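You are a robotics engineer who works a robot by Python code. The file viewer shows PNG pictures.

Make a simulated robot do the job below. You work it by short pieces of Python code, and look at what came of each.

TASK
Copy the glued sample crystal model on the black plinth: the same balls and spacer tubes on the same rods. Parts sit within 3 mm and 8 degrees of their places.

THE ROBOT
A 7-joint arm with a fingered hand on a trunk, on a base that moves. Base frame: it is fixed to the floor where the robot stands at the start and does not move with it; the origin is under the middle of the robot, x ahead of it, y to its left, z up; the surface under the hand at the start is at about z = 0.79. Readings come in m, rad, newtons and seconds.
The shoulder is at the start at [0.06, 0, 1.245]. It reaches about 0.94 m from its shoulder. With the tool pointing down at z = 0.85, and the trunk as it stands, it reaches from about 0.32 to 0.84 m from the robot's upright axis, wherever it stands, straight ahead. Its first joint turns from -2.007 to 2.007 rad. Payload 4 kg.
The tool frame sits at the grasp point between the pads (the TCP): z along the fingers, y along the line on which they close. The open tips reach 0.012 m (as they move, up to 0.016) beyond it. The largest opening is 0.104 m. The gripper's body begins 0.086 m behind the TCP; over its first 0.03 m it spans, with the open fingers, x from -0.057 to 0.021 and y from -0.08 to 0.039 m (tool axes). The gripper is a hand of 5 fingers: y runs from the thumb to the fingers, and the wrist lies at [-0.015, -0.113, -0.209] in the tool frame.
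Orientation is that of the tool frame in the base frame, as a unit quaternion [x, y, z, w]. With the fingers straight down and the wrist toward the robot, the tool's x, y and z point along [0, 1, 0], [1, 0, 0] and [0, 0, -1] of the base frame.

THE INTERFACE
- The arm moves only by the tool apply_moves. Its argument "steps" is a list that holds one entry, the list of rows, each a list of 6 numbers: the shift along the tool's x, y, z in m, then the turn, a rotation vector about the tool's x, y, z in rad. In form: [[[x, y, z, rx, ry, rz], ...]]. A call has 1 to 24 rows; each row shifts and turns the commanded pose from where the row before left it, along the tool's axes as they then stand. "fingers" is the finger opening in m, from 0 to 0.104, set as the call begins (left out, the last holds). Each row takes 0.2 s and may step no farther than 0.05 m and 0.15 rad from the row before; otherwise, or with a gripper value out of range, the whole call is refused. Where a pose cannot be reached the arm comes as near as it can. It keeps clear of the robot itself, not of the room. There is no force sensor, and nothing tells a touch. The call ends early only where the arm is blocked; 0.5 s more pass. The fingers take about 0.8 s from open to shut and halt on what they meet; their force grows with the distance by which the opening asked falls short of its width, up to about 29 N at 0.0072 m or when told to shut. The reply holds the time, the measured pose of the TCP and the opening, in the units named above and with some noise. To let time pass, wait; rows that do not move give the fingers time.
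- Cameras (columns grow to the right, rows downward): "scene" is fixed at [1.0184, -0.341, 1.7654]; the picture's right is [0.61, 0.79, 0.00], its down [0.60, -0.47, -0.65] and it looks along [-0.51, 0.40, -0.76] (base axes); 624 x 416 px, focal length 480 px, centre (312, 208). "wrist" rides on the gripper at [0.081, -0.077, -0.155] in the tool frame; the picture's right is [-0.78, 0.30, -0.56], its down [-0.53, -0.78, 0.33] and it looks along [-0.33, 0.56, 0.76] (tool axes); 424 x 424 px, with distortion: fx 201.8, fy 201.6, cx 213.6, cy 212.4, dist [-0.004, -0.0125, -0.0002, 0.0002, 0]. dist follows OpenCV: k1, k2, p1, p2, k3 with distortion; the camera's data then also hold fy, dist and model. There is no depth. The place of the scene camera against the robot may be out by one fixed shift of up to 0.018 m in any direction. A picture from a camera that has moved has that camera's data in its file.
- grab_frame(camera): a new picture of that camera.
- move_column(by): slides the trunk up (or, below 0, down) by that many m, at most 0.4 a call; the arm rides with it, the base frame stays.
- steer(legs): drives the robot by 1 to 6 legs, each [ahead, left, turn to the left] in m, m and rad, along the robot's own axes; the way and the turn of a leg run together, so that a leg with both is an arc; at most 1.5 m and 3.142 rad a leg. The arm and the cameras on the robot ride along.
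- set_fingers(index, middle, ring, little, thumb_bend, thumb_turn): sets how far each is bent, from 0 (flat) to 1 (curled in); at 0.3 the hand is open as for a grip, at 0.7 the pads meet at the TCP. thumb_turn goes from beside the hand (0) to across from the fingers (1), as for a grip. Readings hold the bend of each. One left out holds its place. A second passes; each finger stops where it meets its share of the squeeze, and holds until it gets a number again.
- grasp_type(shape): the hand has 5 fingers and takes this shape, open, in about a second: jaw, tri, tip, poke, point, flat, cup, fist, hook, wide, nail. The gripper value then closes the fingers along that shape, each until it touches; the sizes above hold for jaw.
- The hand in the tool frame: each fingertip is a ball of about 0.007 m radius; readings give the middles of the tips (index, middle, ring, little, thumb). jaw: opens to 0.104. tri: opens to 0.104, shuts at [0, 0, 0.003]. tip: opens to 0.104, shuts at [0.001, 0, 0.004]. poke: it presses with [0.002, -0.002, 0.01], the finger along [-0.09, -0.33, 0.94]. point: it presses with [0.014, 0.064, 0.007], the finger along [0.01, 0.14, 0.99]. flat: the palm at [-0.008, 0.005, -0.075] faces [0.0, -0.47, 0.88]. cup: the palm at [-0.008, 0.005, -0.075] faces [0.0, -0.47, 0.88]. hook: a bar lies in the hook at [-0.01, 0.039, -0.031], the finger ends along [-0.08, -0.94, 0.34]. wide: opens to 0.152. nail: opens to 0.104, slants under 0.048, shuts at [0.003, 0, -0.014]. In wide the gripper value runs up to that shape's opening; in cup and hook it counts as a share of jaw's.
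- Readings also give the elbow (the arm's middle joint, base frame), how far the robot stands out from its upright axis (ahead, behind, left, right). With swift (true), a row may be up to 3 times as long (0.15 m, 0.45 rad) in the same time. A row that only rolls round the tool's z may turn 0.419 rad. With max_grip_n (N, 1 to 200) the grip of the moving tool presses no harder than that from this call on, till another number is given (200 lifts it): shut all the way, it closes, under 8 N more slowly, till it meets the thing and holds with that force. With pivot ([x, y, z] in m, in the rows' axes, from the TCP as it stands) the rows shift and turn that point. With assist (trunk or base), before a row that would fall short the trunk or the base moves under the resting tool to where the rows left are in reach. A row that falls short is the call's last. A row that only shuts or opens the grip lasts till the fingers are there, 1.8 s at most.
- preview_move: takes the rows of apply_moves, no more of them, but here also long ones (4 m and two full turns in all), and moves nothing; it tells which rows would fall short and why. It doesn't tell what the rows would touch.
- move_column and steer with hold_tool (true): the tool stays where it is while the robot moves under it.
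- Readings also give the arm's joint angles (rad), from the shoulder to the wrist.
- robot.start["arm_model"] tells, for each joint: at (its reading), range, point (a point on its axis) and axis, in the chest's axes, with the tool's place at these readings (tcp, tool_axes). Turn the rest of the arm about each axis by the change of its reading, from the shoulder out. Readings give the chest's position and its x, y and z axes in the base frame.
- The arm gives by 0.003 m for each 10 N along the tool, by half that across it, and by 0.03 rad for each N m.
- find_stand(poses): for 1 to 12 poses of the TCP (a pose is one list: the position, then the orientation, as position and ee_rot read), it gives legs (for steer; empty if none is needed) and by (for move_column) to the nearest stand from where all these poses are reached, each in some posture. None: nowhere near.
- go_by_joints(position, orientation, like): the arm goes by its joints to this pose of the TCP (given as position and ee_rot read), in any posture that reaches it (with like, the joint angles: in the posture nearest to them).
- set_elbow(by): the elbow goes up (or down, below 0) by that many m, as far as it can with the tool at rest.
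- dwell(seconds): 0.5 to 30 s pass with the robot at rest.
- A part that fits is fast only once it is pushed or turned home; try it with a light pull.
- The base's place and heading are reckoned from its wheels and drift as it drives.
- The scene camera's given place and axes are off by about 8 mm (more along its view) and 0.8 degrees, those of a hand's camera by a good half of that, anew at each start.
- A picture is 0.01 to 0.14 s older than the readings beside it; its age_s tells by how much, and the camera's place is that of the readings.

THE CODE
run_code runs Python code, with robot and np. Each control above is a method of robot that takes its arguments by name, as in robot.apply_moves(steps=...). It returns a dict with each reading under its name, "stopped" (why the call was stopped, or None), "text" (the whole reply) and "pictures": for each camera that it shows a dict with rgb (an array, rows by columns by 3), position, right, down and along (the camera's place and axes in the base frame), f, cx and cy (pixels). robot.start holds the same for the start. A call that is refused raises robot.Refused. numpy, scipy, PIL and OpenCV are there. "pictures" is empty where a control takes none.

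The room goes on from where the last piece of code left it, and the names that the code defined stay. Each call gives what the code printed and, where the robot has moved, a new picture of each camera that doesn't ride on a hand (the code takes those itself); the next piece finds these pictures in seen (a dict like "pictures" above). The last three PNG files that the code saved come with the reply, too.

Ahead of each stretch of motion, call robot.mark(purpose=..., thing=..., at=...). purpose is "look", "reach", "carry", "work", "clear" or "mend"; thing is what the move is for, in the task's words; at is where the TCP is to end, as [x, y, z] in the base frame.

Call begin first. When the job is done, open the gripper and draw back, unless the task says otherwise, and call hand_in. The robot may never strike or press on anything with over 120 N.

Request:
begin()

```text
The code runs in /workdir/runs/start0.
time: 0.0
position: [0.4247, -0.2017, 1.049]
ee_rot: [0.707, 0.707, -0.001, -0.001]
width: 0.1035
shape: jaw
bend: [0.3, 0.3, 0.3, 0.3, 0.3, 0.97]
fingertips: [[0.0058, 0.0585, 0.0037], [-0.0109, 0.0586, 0.004], [-0.0283, 0.059, 0.0003], [-0.0424, 0.0571, -0.0189], [-0.0004, -0.0591, 0.0018]]
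joint angles: [0.417, 0.475, -0.344, 2.157, -1.536, -0.545, 1.004]
elbow: [0.2078, -0.0649, 1.5556]
trunk travel left (down, up): [-0.825, 0.165]
robot x, y, heading: [0.0003, 0.0033, -0.003]
stands out: [0.499, 0.276, 0.276, 0.277]
chest position: [0.0012, 0.0004, 1.2456]
chest axes: [[1.0, 0.0, -0.0011], [0.0, 1.0, 0.0], [0.0011, 0.0, 1.0]]
at 0 s; pictures: scene
```

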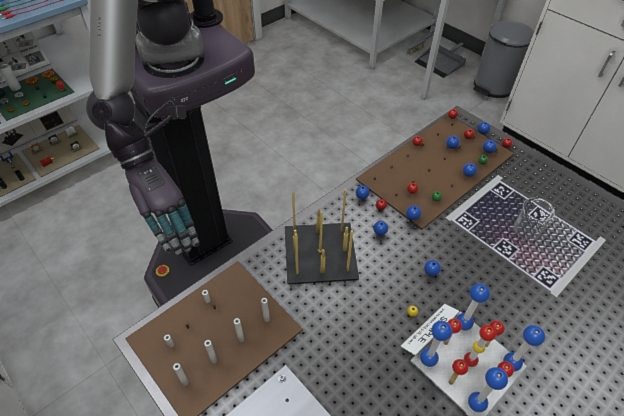

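```python
from PIL import Image
import cv2
print(robot.start.keys())
for k,v in robot.start.items():
    if k not in('pictures','text'): print(k,v)
r=robot.grab_frame(camera='scene')
p=r['pictures']['scene']
print({k:v for k,v in p.items() if k!='rgb'})
r2=robot.grab_frame(camera='wrist')
w=r2['pictures']['wrist']
print({k:v for k,v in w.items() if k!='rgb'})
Image.fromarray(p['rgb']).resize((1872,1248),Image.LANCZOS).save('s.png')
Image.fromarray(w['rgb']).resize((1272,1272),Image.LANCZOS).save('w.png')
```

```text
dict_keys(['stopped', 'text', 'time', 'position', 'ee_rot', 'width', 'shape', 'bend', 'fingertips', 'joint angles', 'elbow', 'trunk travel left (down, up)', 'robot x, y, heading', 'stands out', 'chest position', 'chest axes', 'pictures', 'arm_model'])
stopped None
time 0.0
position [0.4247, -0.2017, 1.049]
ee_rot [0.707, 0.707, -0.001, -0.001]
width 0.1035
shape jaw
bend [0.3, 0.3, 0.3, 0.3, 0.3, 0.97]
fingertips [[0.0058, 0.0585, 0.0037], [-0.0109, 0.0586, 0.004], [-0.0283, 0.059, 0.0003], [-0.0424, 0.0571, -0.0189], [-0.0004, -0.0591, 0.0018]]
joint angles [0.417, 0.475, -0.344, 2.157, -1.536, -0.545, 1.004]
elbow [0.2078, -0.0649, 1.5556]
trunk travel left (down, up) [-0.825, 0.165]
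robot x, y, heading [0.0003, 0.0033, -0.003]
stands out [0.499, 0.276, 0.276, 0.277]
chest position [0.0012, 0.0004, 1.2456]
chest axes [[1.0, 0.0, -0.0011], [0.0, 1.0, 0.0], [0.0011, 0.0, 1.0]]
arm_model {'at': [0.41731, 0.47438, -0.34331, 2.15775, -1.53624, -0.54402, 1.00287], 'range': [[-1.95477, 1.95477], [-0.31416, 2.70526], [-2.56563, 2.56563], [0.03491, 2.6529], [-2.86234, 2.86234], [-2.00713, 2.00713], [-3.00197, 3.00197]], 'point': [[0.0588, 0.0, -0.0998], [0.0587, 0.0, 0.0002], [0.1024, -0.0194, 0.0936], [0.2045, -0.0648, 0.3117], [0.2374, -0.1136, 0.2164], [0.3073, -0.2175, 0.014], [0.3495, -0.2175, -0.0419]], 'axis': [[0.0011, 0.0, -1.0], [0.4052, 0.9142, 0.0004], [0.4167, -0.1851, 0.89], [0.6555, 0.7395, -0.1531], [0.2936, -0.4363, -0.8505], [-0.6727, 0.5378, -0.5081], [0.6028, 0.0001, -0.7979]], 'slides': [False, False, False, False, False, False, False], 'tcp': [0.421, -0.2025, -0.1951], 'tool_axes': [[-0.0001, 1.0, 0.0], [1.0, 0.0001, 0.0012], [0.0012, 0.0, -1.0]]}
{'position': array([ 1.0184, -0.341 ,  1.7654]), 'right': array([0.6113, 0.7914, 0.    ]), 'down': array([ 0.6024, -0.4653, -0.6485]), 'along': array([-0.5132,  0.3965, -0.7612]), 'f': 480.2, 'cx': 312.0, 'cy': 208.0, 'age_s': 0.065}
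{'position': array([ 0.3463, -0.1208,  1.2035]), 'right': array([ 0.295 , -0.7758,  0.5577]), 'down': array([-0.7774, -0.5343, -0.332 ]), 'along': array([ 0.5556, -0.3356, -0.7608]), 'f': 201.8, 'cx': 213.6, 'cy': 212.4, 'fy': 201.6, 'dist': array([-0.004 , -0.0125, -0.0002,  0.0002,  0.    ]), 'model': 'radial', 'age_s': 0.021}
at 0 s; pictures: s.png, w.png
```

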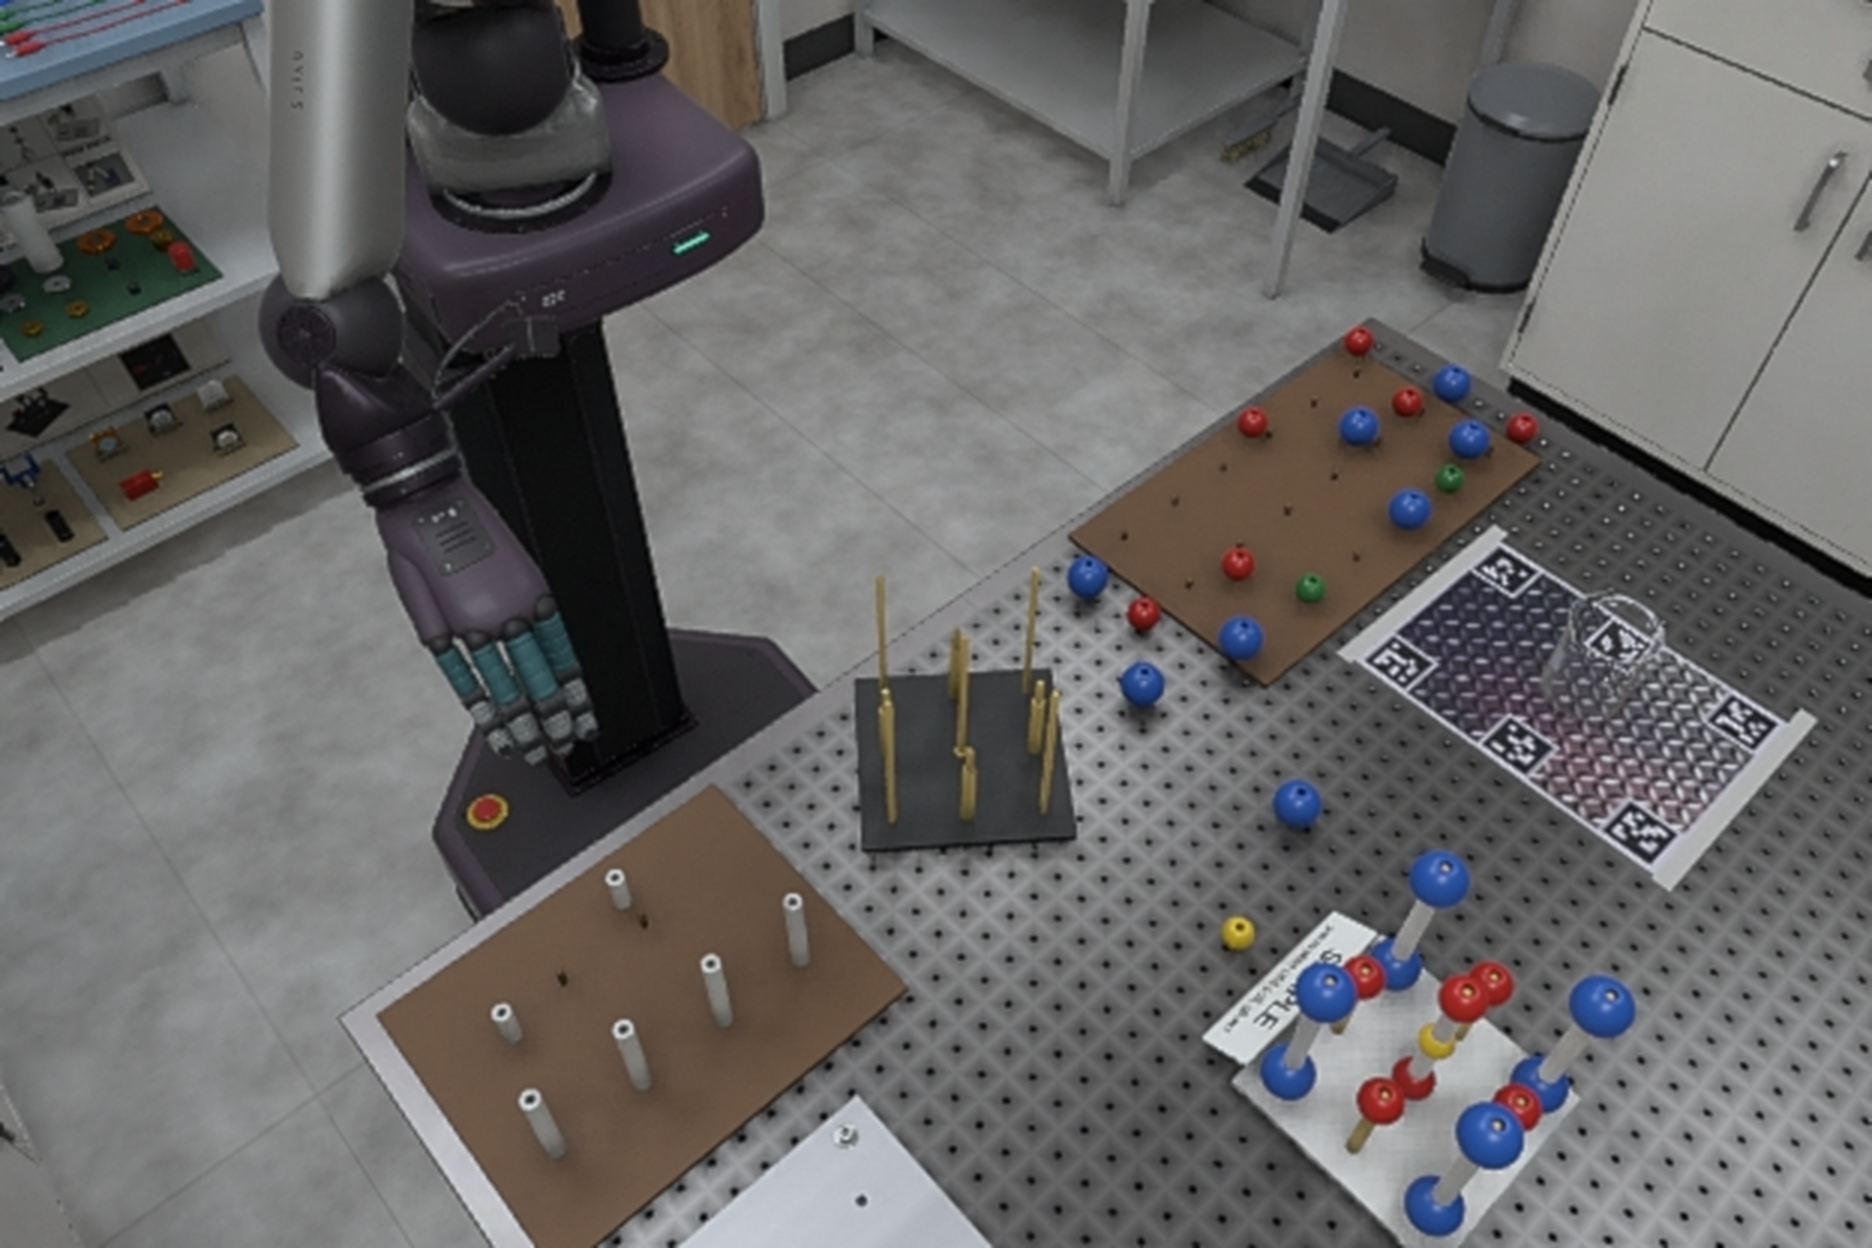

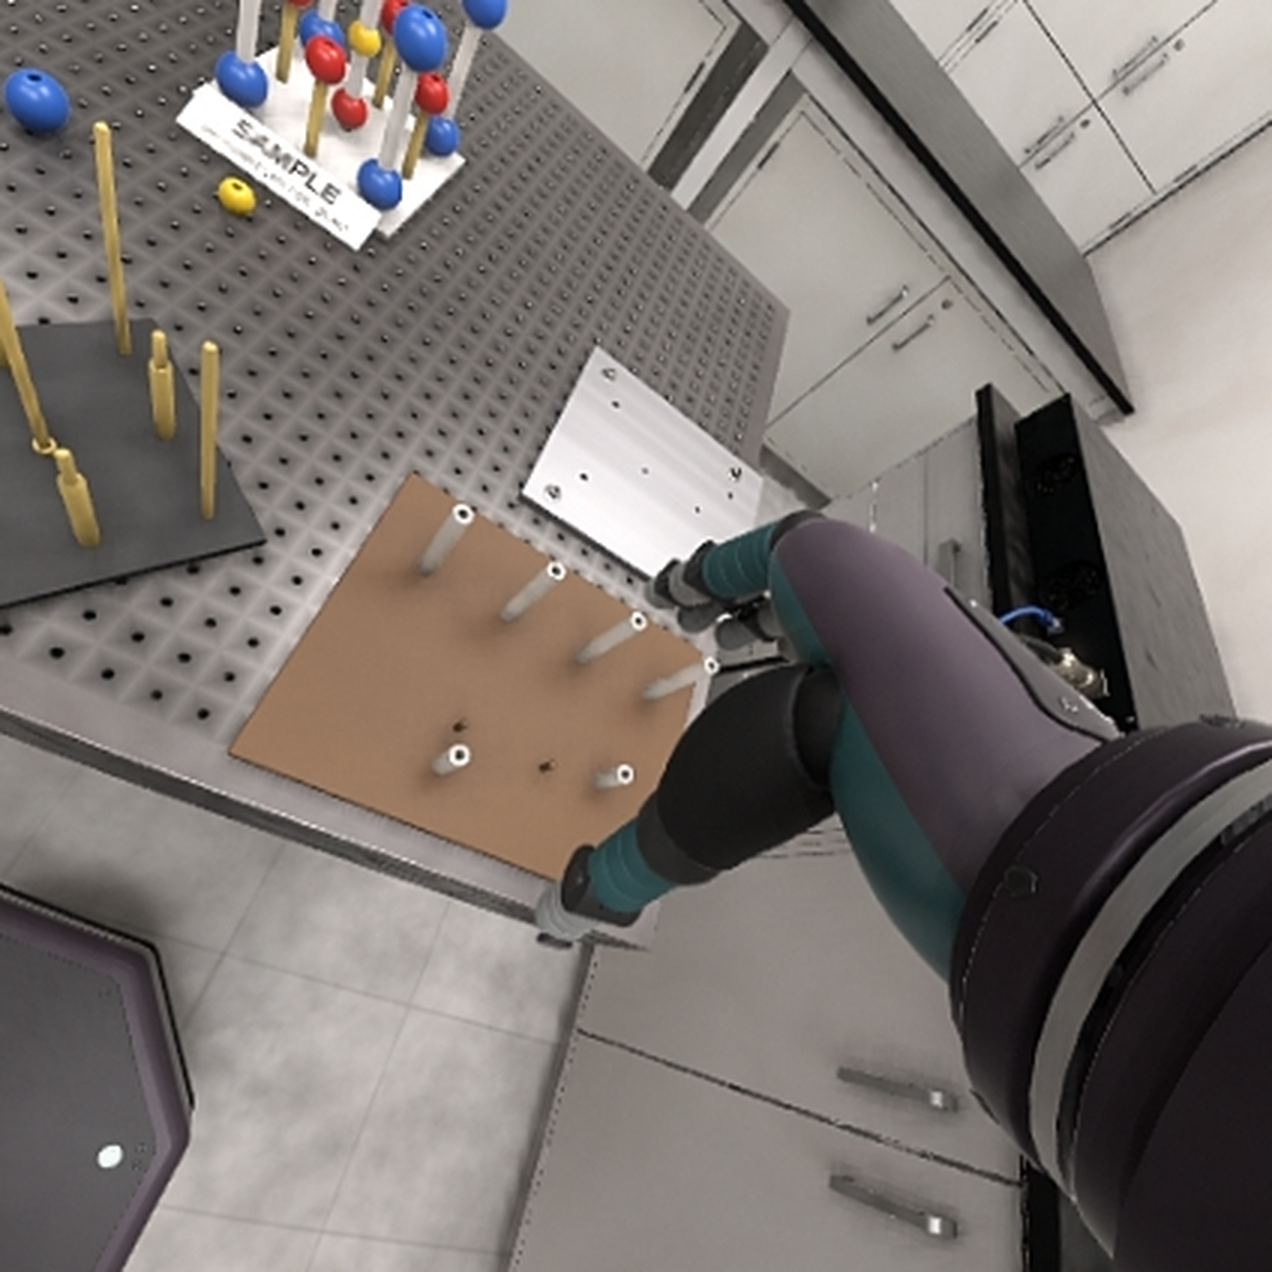

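```python
def avg(cam,n=8):
    ims=[];
    for i in range(n):
        r=robot.grab_frame(camera=cam); p=r['pictures'][cam]; ims.append(p['rgb'].astype(np.float32))
    q=dict(p); q['rgb']=np.mean(ims,0); q['r']={k:v for k,v in r.items() if k not in('pictures','text')}
    return q
def crop(p,x0,y0,x1,y1,s,name,grid=True,gamma=1.0):
    im=p['rgb'] if isinstance(p,dict) else p
    im=np.clip(im,0,255).astype(np.float32)
    if gamma!=1: im=255*(im/255)**gamma
    M=np.array([[1/s,0,x0+0.5/s-0.5],[0,1/s,y0+0.5/s-0.5]])
    o=cv2.warpAffine(im,M,(int((x1-x0)*s),int((y1-y0)*s)),flags=cv2.INTER_CUBIC|cv2.WARP_INVERSE_MAP)
    o=np.clip(o,0,255).astype(np.uint8).copy()
    if grid:
        st=10 if (x1-x0)<160 else 20
        for x in range(int(np.ceil(x0/st))*st,x1,st):
            X=int((x-x0+0.5)*s); cv2.line(o,(X,0),(X,8),(255,255,0),1); cv2.putText(o,str(x),(X-12,20),0,0.4,(255,255,0),1)
        for y in range(int(np.ceil(y0/st))*st,y1,st):
            Y=int((y-y0+0.5)*s); cv2.line(o,(0,Y),(8,Y),(255,255,0),1); cv2.putText(o,str(y),(10,Y+4),0,0.4,(255,255,0),1)
    if name: Image.fromarray(o).save(name)
    return o
S0=avg('scene',12); W0=avg('wrist',12)
print(S0['r'])
crop(S0,390,270,560,416,8,'a.png')
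crop(S0,270,175,400,295,10,'b.png')
crop(W0,0,0,180,210,6,'c.png')
```

```text
{'stopped': None, 'taken': ''}
at 0 s; pictures: a.png, b.png, c.png
```

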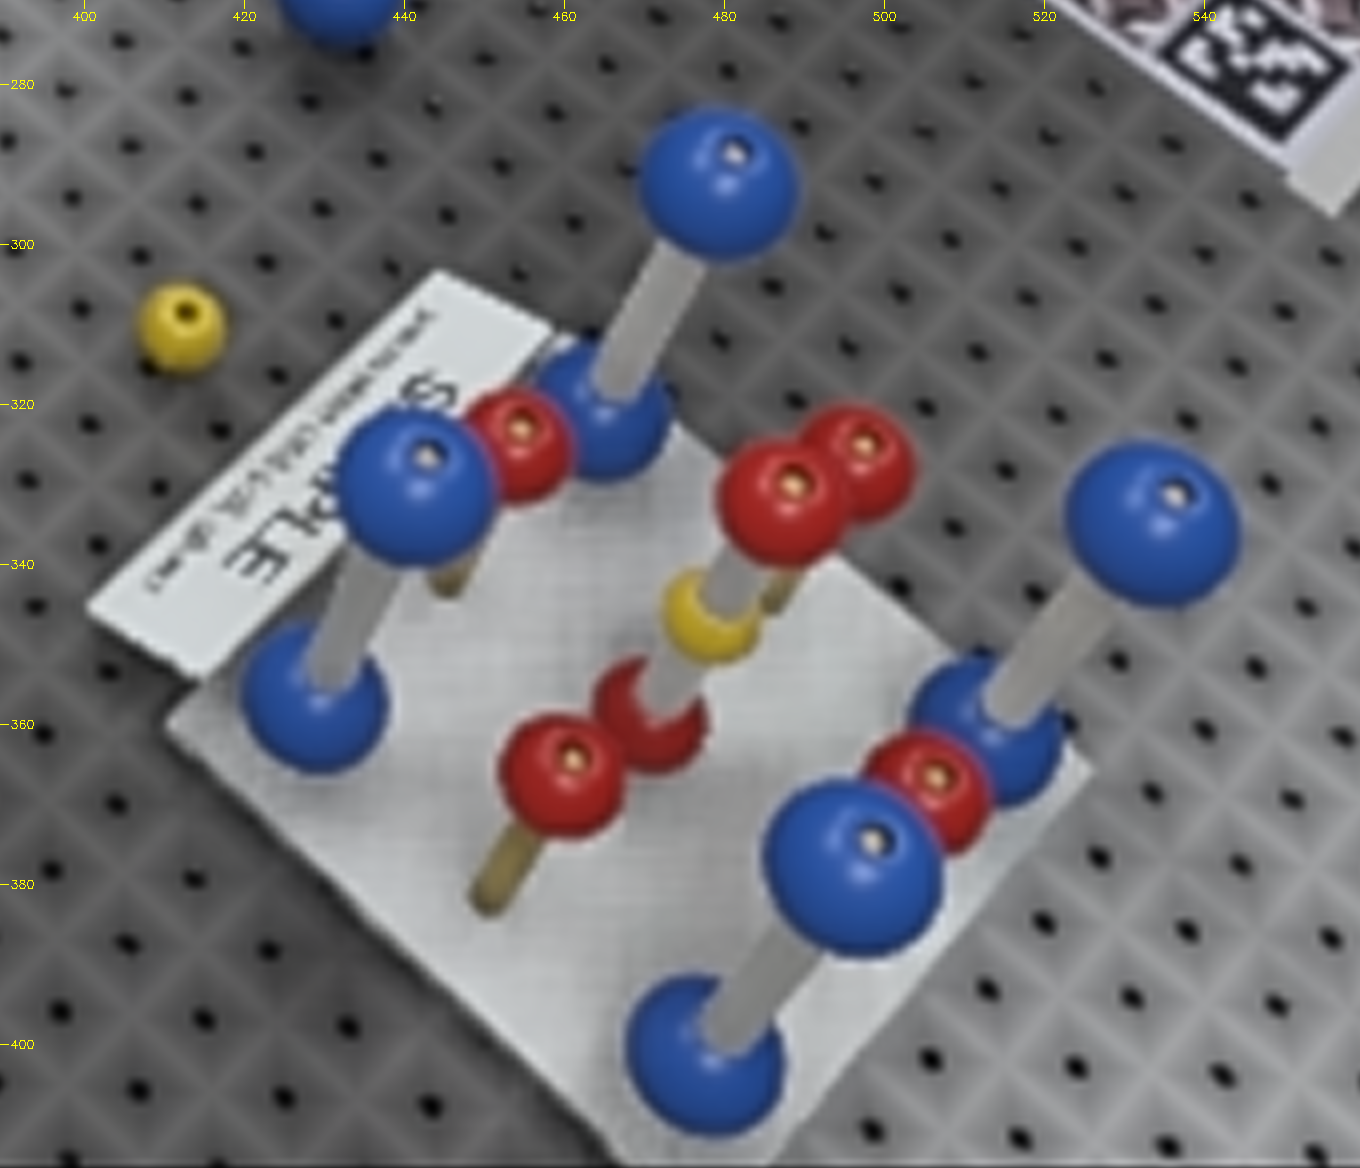

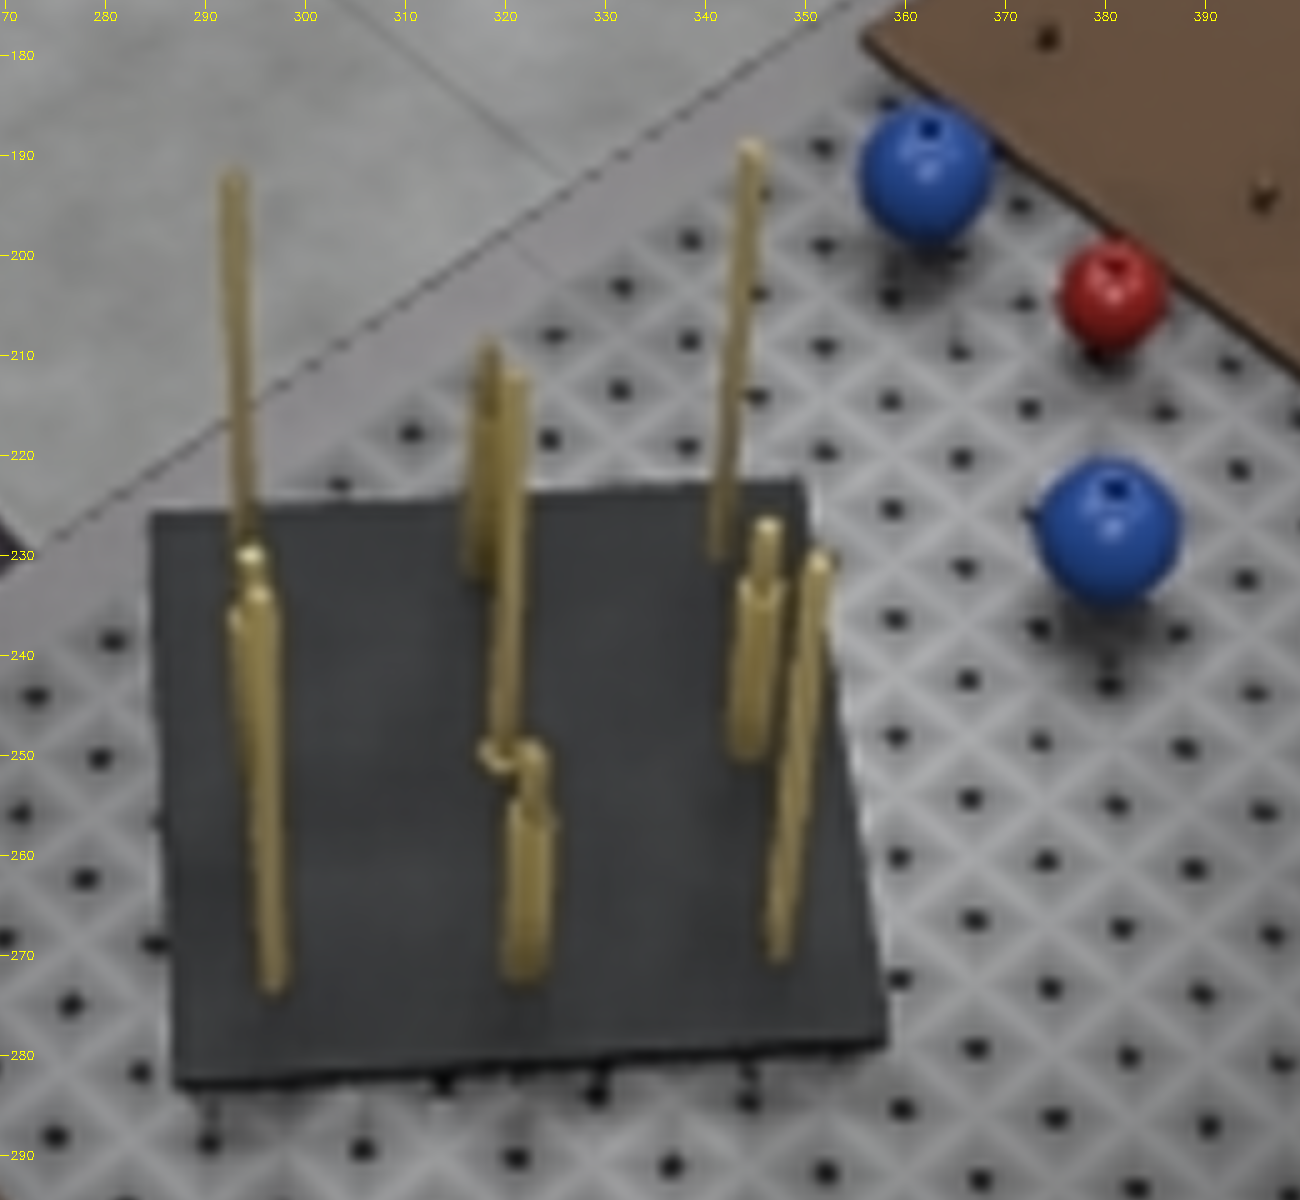

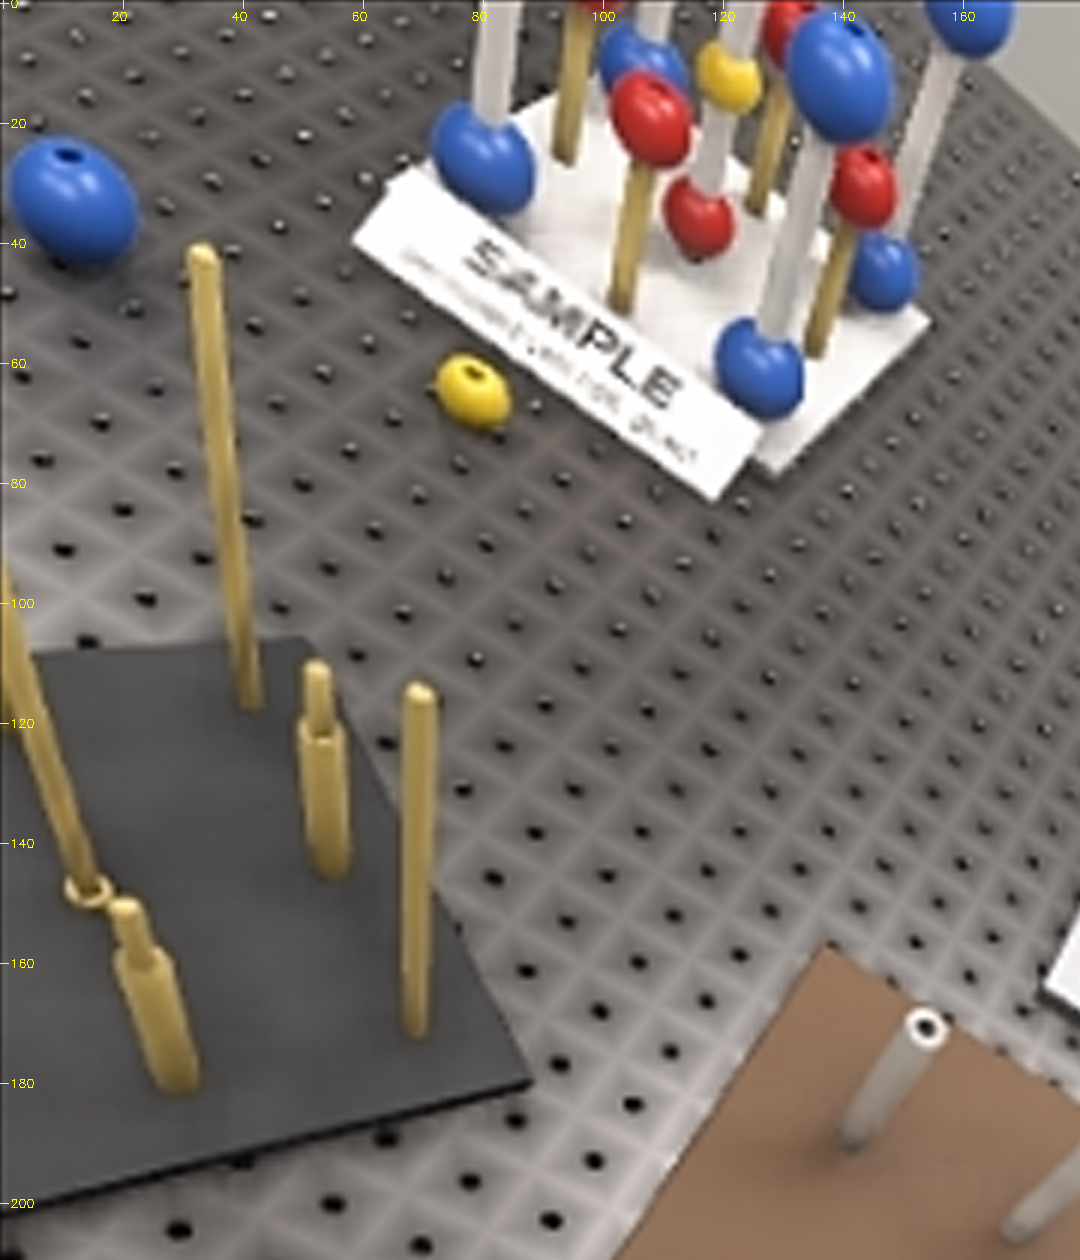

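```python
crop(S0,345,95,525,250,8,'a.png')
crop(S0,110,250,310,416,7,'b.png')
crop(W0,130,150,330,330,7,'c.png')
def ray(p,u,v):
    if 'dist' in p:
        K=np.array([[p['f'],0,p['cx']],[0,p['fy'],p['cy']],[0,0,1]])
        x,y=cv2.undistortPoints(np.array([[[u,v]]],float),K,p['dist'])[0,0]
    else: x,y=(u-p['cx'])/p['f'],(v-p['cy'])/p['f']
    d=p['along']+x*p['right']+y*p['down']; return d/np.linalg.norm(d)
def onz(p,u,v,z):
    d=ray(p,u,v); return p['position']+d*(z-p['position'][2])/d[2]
def tri(obs):
    A=np.zeros((3,3));b=np.zeros(3)
    for p,u,v in obs:
        d=ray(p,u,v);M=np.eye(3)-np.outer(d,d);A+=M;b+=M@p['position']
    X=np.linalg.solve(A,b)
    return X,[np.linalg.norm(np.cross(X-p['position'],ray(p,u,v))) for p,u,v in obs]
for n,a,b in [('yellow',(412.2,310.3),(78.5,64.5)),('blue',(432,267.5),(12,33)),('rodtop',(351.3,230.7),(33,42)),('rodbase',(347.3,270),(41.5,117)),('rodtop',(295.2,233.5),(69.5,115)),('rodbase',(296.8,273),(68.8,171.5)),('plcorner',(287,283),(88,179.5)),('tube',(264,300.5),(154,170.7))]:
    print(n,tri([(S0,*a),(W0,*b)]))
```

```text
yellow (array([0.74926644, 0.139131  , 0.8204836 ]), [np.float64(0.005193432134221195), np.float64(0.005193432134221166)])
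blue (array([0.7026291 , 0.24880724, 0.82716222]), [np.float64(0.00728649038936053), np.float64(0.007286490389360433)])
rodtop (array([0.58197528, 0.095579  , 0.96454395]), [np.float64(0.006842775062523441), np.float64(0.006842775062523367)])
rodbase (array([0.58401857, 0.09370606, 0.8224422 ]), [np.float64(0.005155770974542658), np.float64(0.005155770974542675)])
rodtop (array([ 0.51673   , -0.0018122 ,  0.96895568]), [np.float64(0.004836389895882097), np.float64(0.004836389895882144)])
rodbase (array([ 0.51959675, -0.00272263,  0.82584209]), [np.float64(0.0029183262824712592), np.float64(0.0029183262824712614)])
plcorner (array([ 0.52610922, -0.03401234,  0.82371426]), [np.float64(0.0015210151084619984), np.float64(0.0015210151084620832)])
tube (array([ 0.57018818, -0.11877489,  0.89883701]), [np.float64(0.0005075078710107856), np.float64(0.0005075078710108175)])
at 0 s; pictures: a.png, b.png, c.png
```

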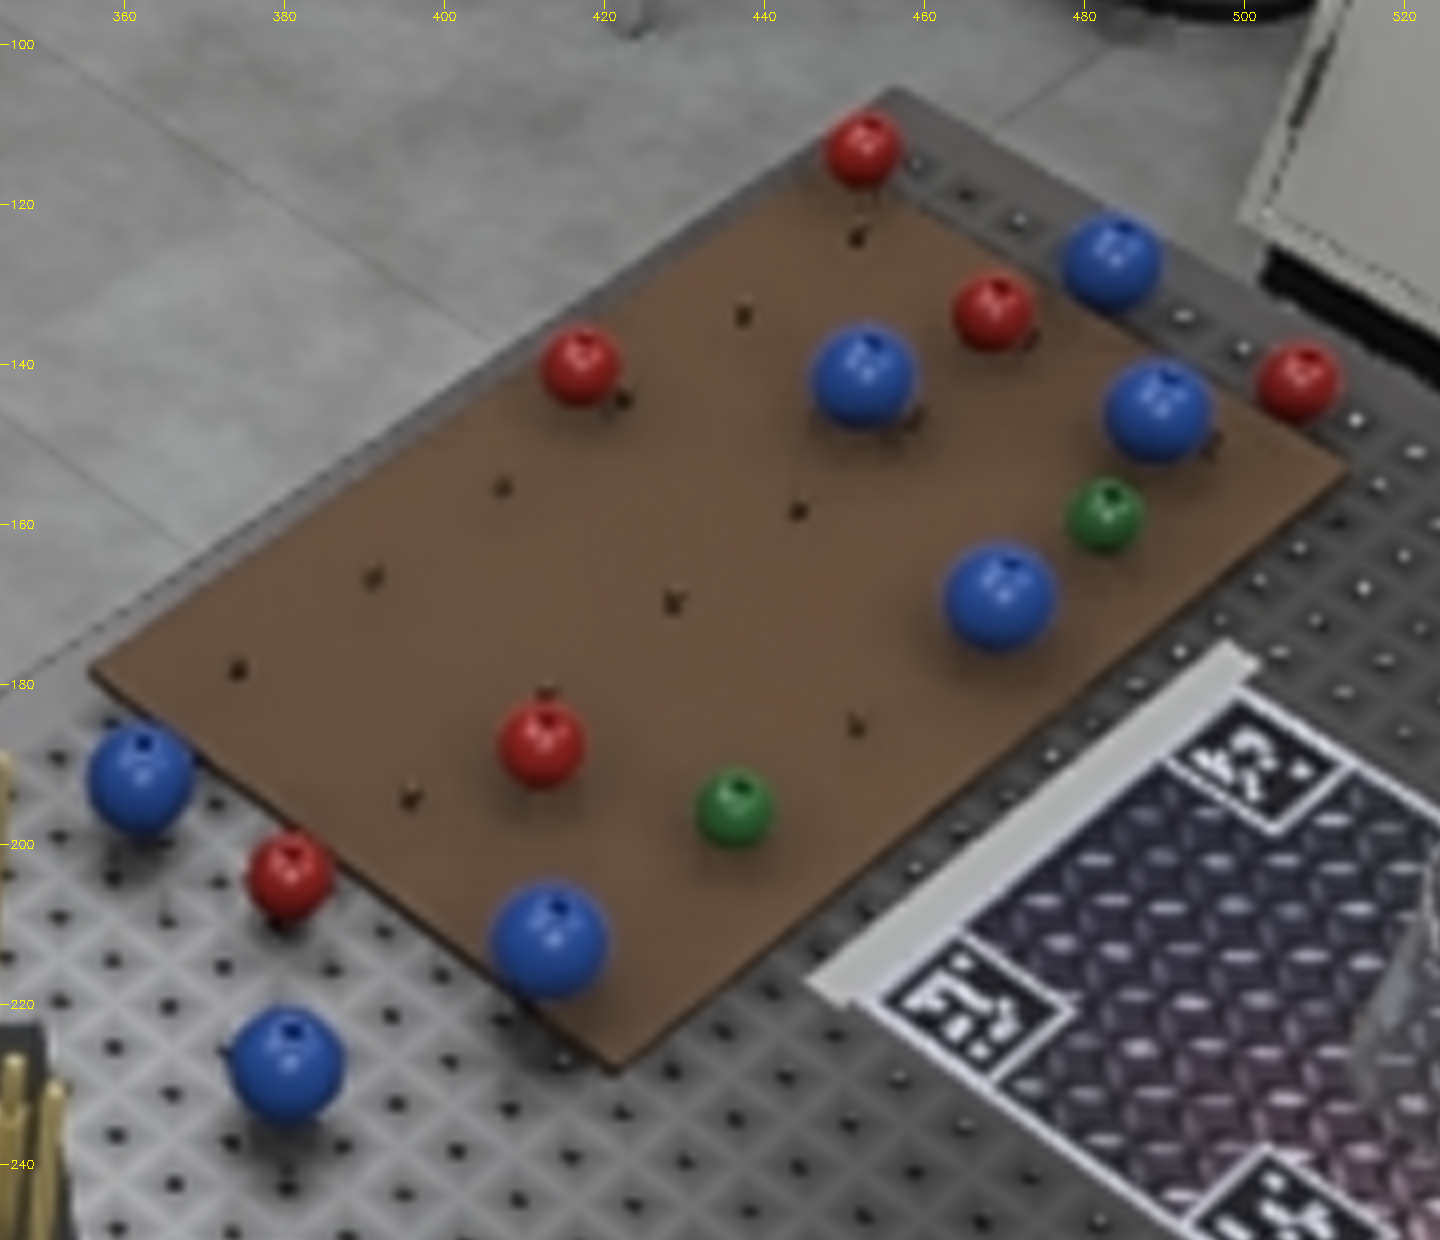

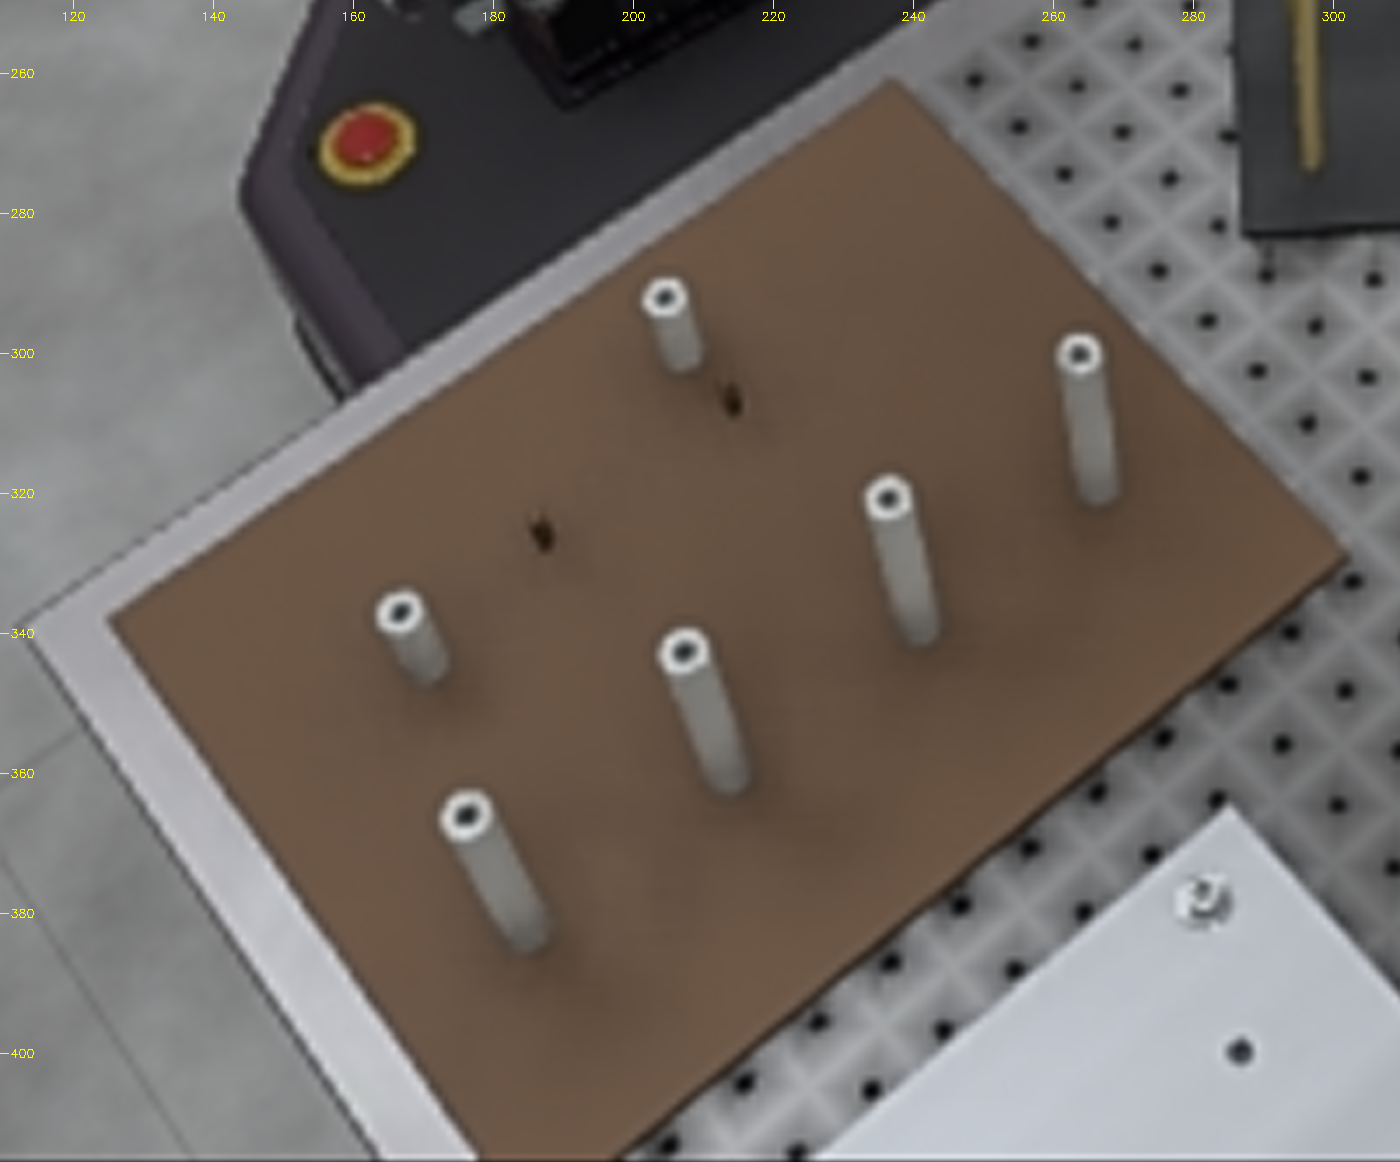

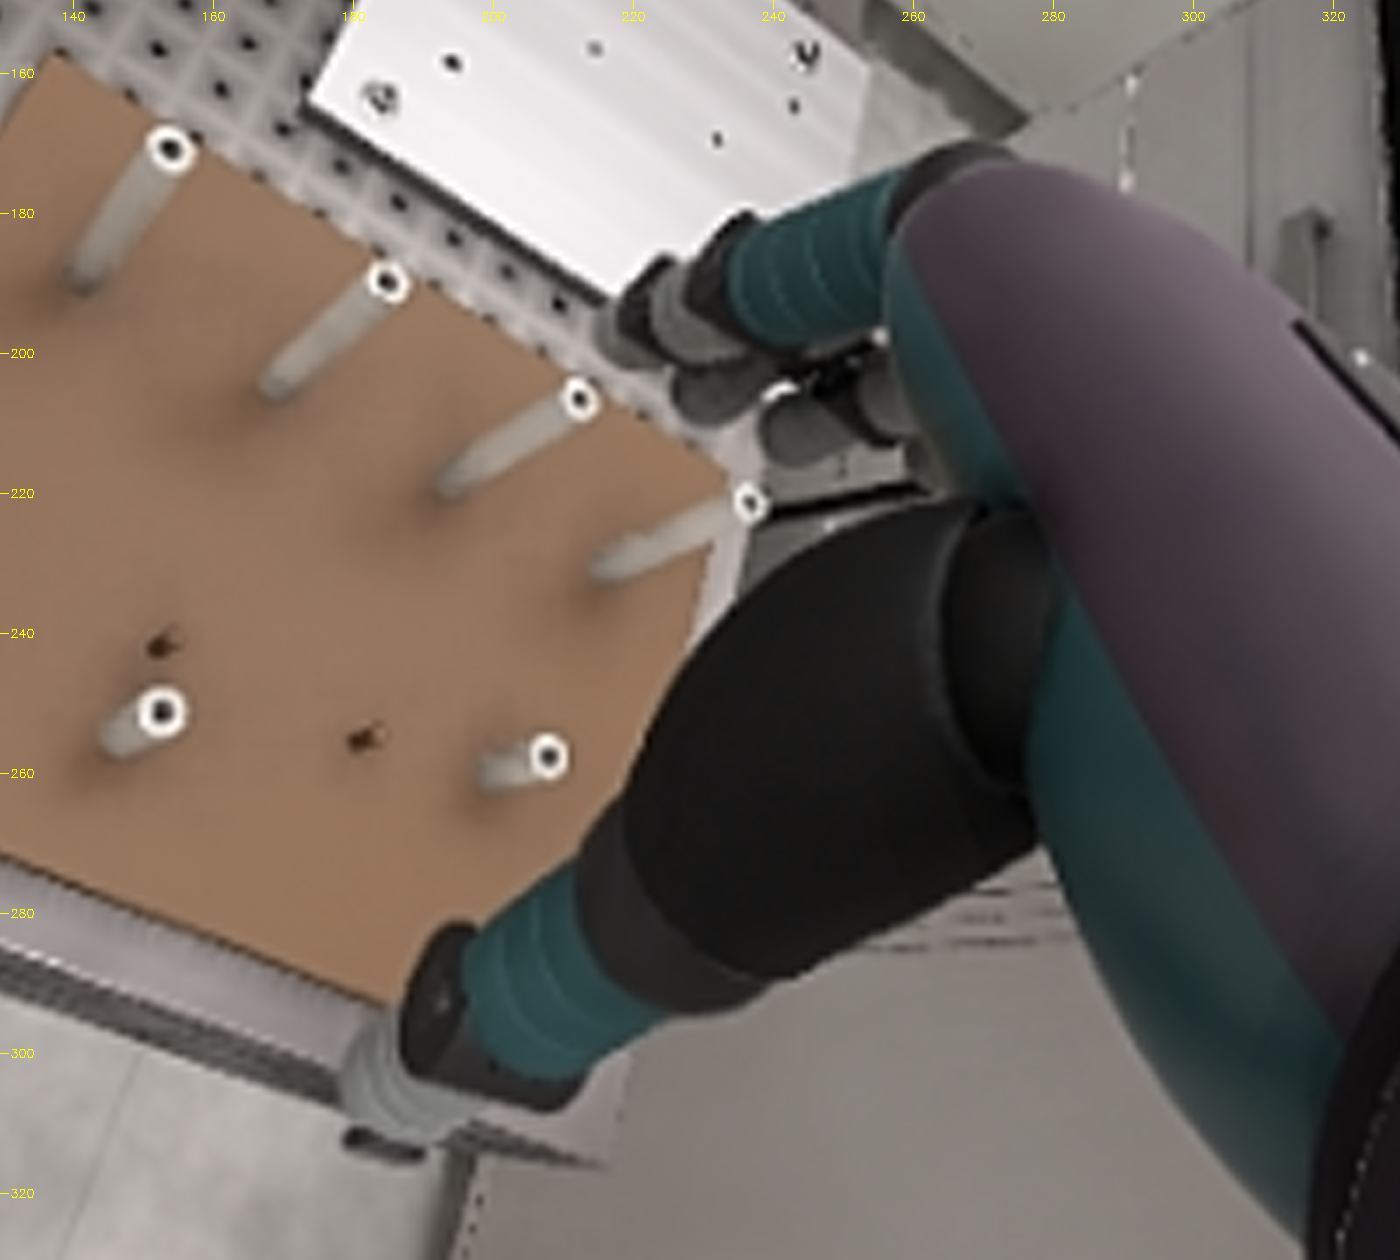

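```python
from scipy import ndimage as ndi
from scipy.spatial.transform import Rotation as Rot
from scipy.optimize import least_squares
import time
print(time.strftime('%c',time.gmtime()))
def blobs(p,s1=0.9,s2=2.2,th=6):
    g=p['rgb'].mean(2).astype(np.float32)
    lg=np.log(g+8)*60
    d=ndi.gaussian_filter(lg,s2)-ndi.gaussian_filter(lg,s1)
    mx=(d==ndi.maximum_filter(d,5))&(d>th)
    sat=ndi.maximum_filter((p['rgb'].max(2)-p['rgb'].min(2))/(p['rgb'].max(2)+20),5)
    ys,xs=np.nonzero(mx); out=[]
    H,W=g.shape
    for y,x in zip(ys,xs):
        if x<3 or y<3 or x>W-4 or y>H-4 or sat[y,x]>0.2: continue
        gx=(d[y,x+1]-d[y,x-1])/2; gy=(d[y+1,x]-d[y-1,x])/2
        hxx=d[y,x+1]+d[y,x-1]-2*d[y,x]; hyy=d[y+1,x]+d[y-1,x]-2*d[y,x]; hxy=(d[y+1,x+1]+d[y-1,x-1]-d[y+1,x-1]-d[y-1,x+1])/4
        Hh=np.array([[hxx,hxy],[hxy,hyy]]); ev=np.linalg.eigvalsh(Hh)
        if ev[1]>=0 or ev[0]/ev[1]>4: continue
        o=-np.linalg.solve(Hh,[gx,gy])
        if abs(o).max()>1: continue
        out.append((x+o[0],y+o[1],d[y,x]))
    return np.array(out)
bs=blobs(S0); bw=blobs(W0)
print(len(bs),len(bw))
Ps=np.array([onz(S0,u,v,0.79) for u,v,_ in bs]); Pw=np.array([onz(W0,u,v,0.79) for u,v,_ in bw])
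import matplotlib
```

```text
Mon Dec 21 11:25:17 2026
804 439
Traceback (most recent call last):
  File "code4", line 28, in <module>
    import matplotlib
ModuleNotFoundError: No module named 'matplotlib'
at 0 s; pictures: none, as the robot has not moved
```

```python
def proj(p,X):
    X=np.atleast_2d(X)-p['position']
    z=X@p['along']; x=X@p['right']/z; y=X@p['down']/z
    if 'dist' in p:
        k1,k2,p1,p2,k3=p['dist']; r2=x*x+y*y; f=1+k1*r2+k2*r2*r2+k3*r2**3
        x,y=x*f+2*p1*x*y+p2*(r2+2*x*x), y*f+p1*(r2+2*y*y)+2*p2*x*y
        return np.stack([p['f']*x+p['cx'],p['fy']*y+p['cy']],-1)
    return np.stack([p['f']*x+p['cx'],p['f']*y+p['cy']],-1)
def ortho(p,z,x0=0.3,x1=1.0,y0=-0.45,y1=0.7,s=1400):
    ys=np.arange(y1,y0,-1/s); xs=np.arange(x1,x0,-1/s)
    Y,X=np.meshgrid(ys,xs); P=np.stack([X.ravel(),Y.ravel(),np.full(X.size,z)],1)
    uv=proj(p,P).reshape(X.shape+(2,)).astype(np.float32)
    V=P-p['position']; ok=((V@p['along'])/np.linalg.norm(V,axis=1)>0.5).reshape(X.shape)
    o=cv2.remap(p['rgb'].astype(np.float32),uv[...,0],uv[...,1],cv2.INTER_CUBIC); o[~ok]=0
    o=np.clip(o,0,255).astype(np.uint8).copy()
    for x in np.arange(np.ceil(x0*10)/10,x1,0.1):
        cv2.line(o,(0,int((x1-x)*s)),(15,int((x1-x)*s)),(255,255,0)); cv2.putText(o,'%.1f'%x,(16,int((x1-x)*s)+4),0,0.5,(255,255,0))
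    for y in np.arange(np.ceil(y0*10)/10,y1,0.1):
        cv2.line(o,(int((y1-y)*s),0),(int((y1-y)*s),15),(255,255,0)); cv2.putText(o,'%.1f'%y,(int((y1-y)*s)-12,30),0,0.5,(255,255,0))
    return o
o=ortho(S0,0.79)
for P in Ps: cv2.circle(o,(int((0.7-P[1])*1400),int((1-P[0])*1400)),2,(255,0,0),-1)
Image.fromarray(o).save('a.png')
o=ortho(W0,0.79)
for P in Pw: cv2.circle(o,(int((0.7-P[1])*1400),int((1-P[0])*1400)),2,(255,0,0),-1)
Image.fromarray(o).save('b.png')
```

```text
at 0 s; pictures: a.png, b.png
```

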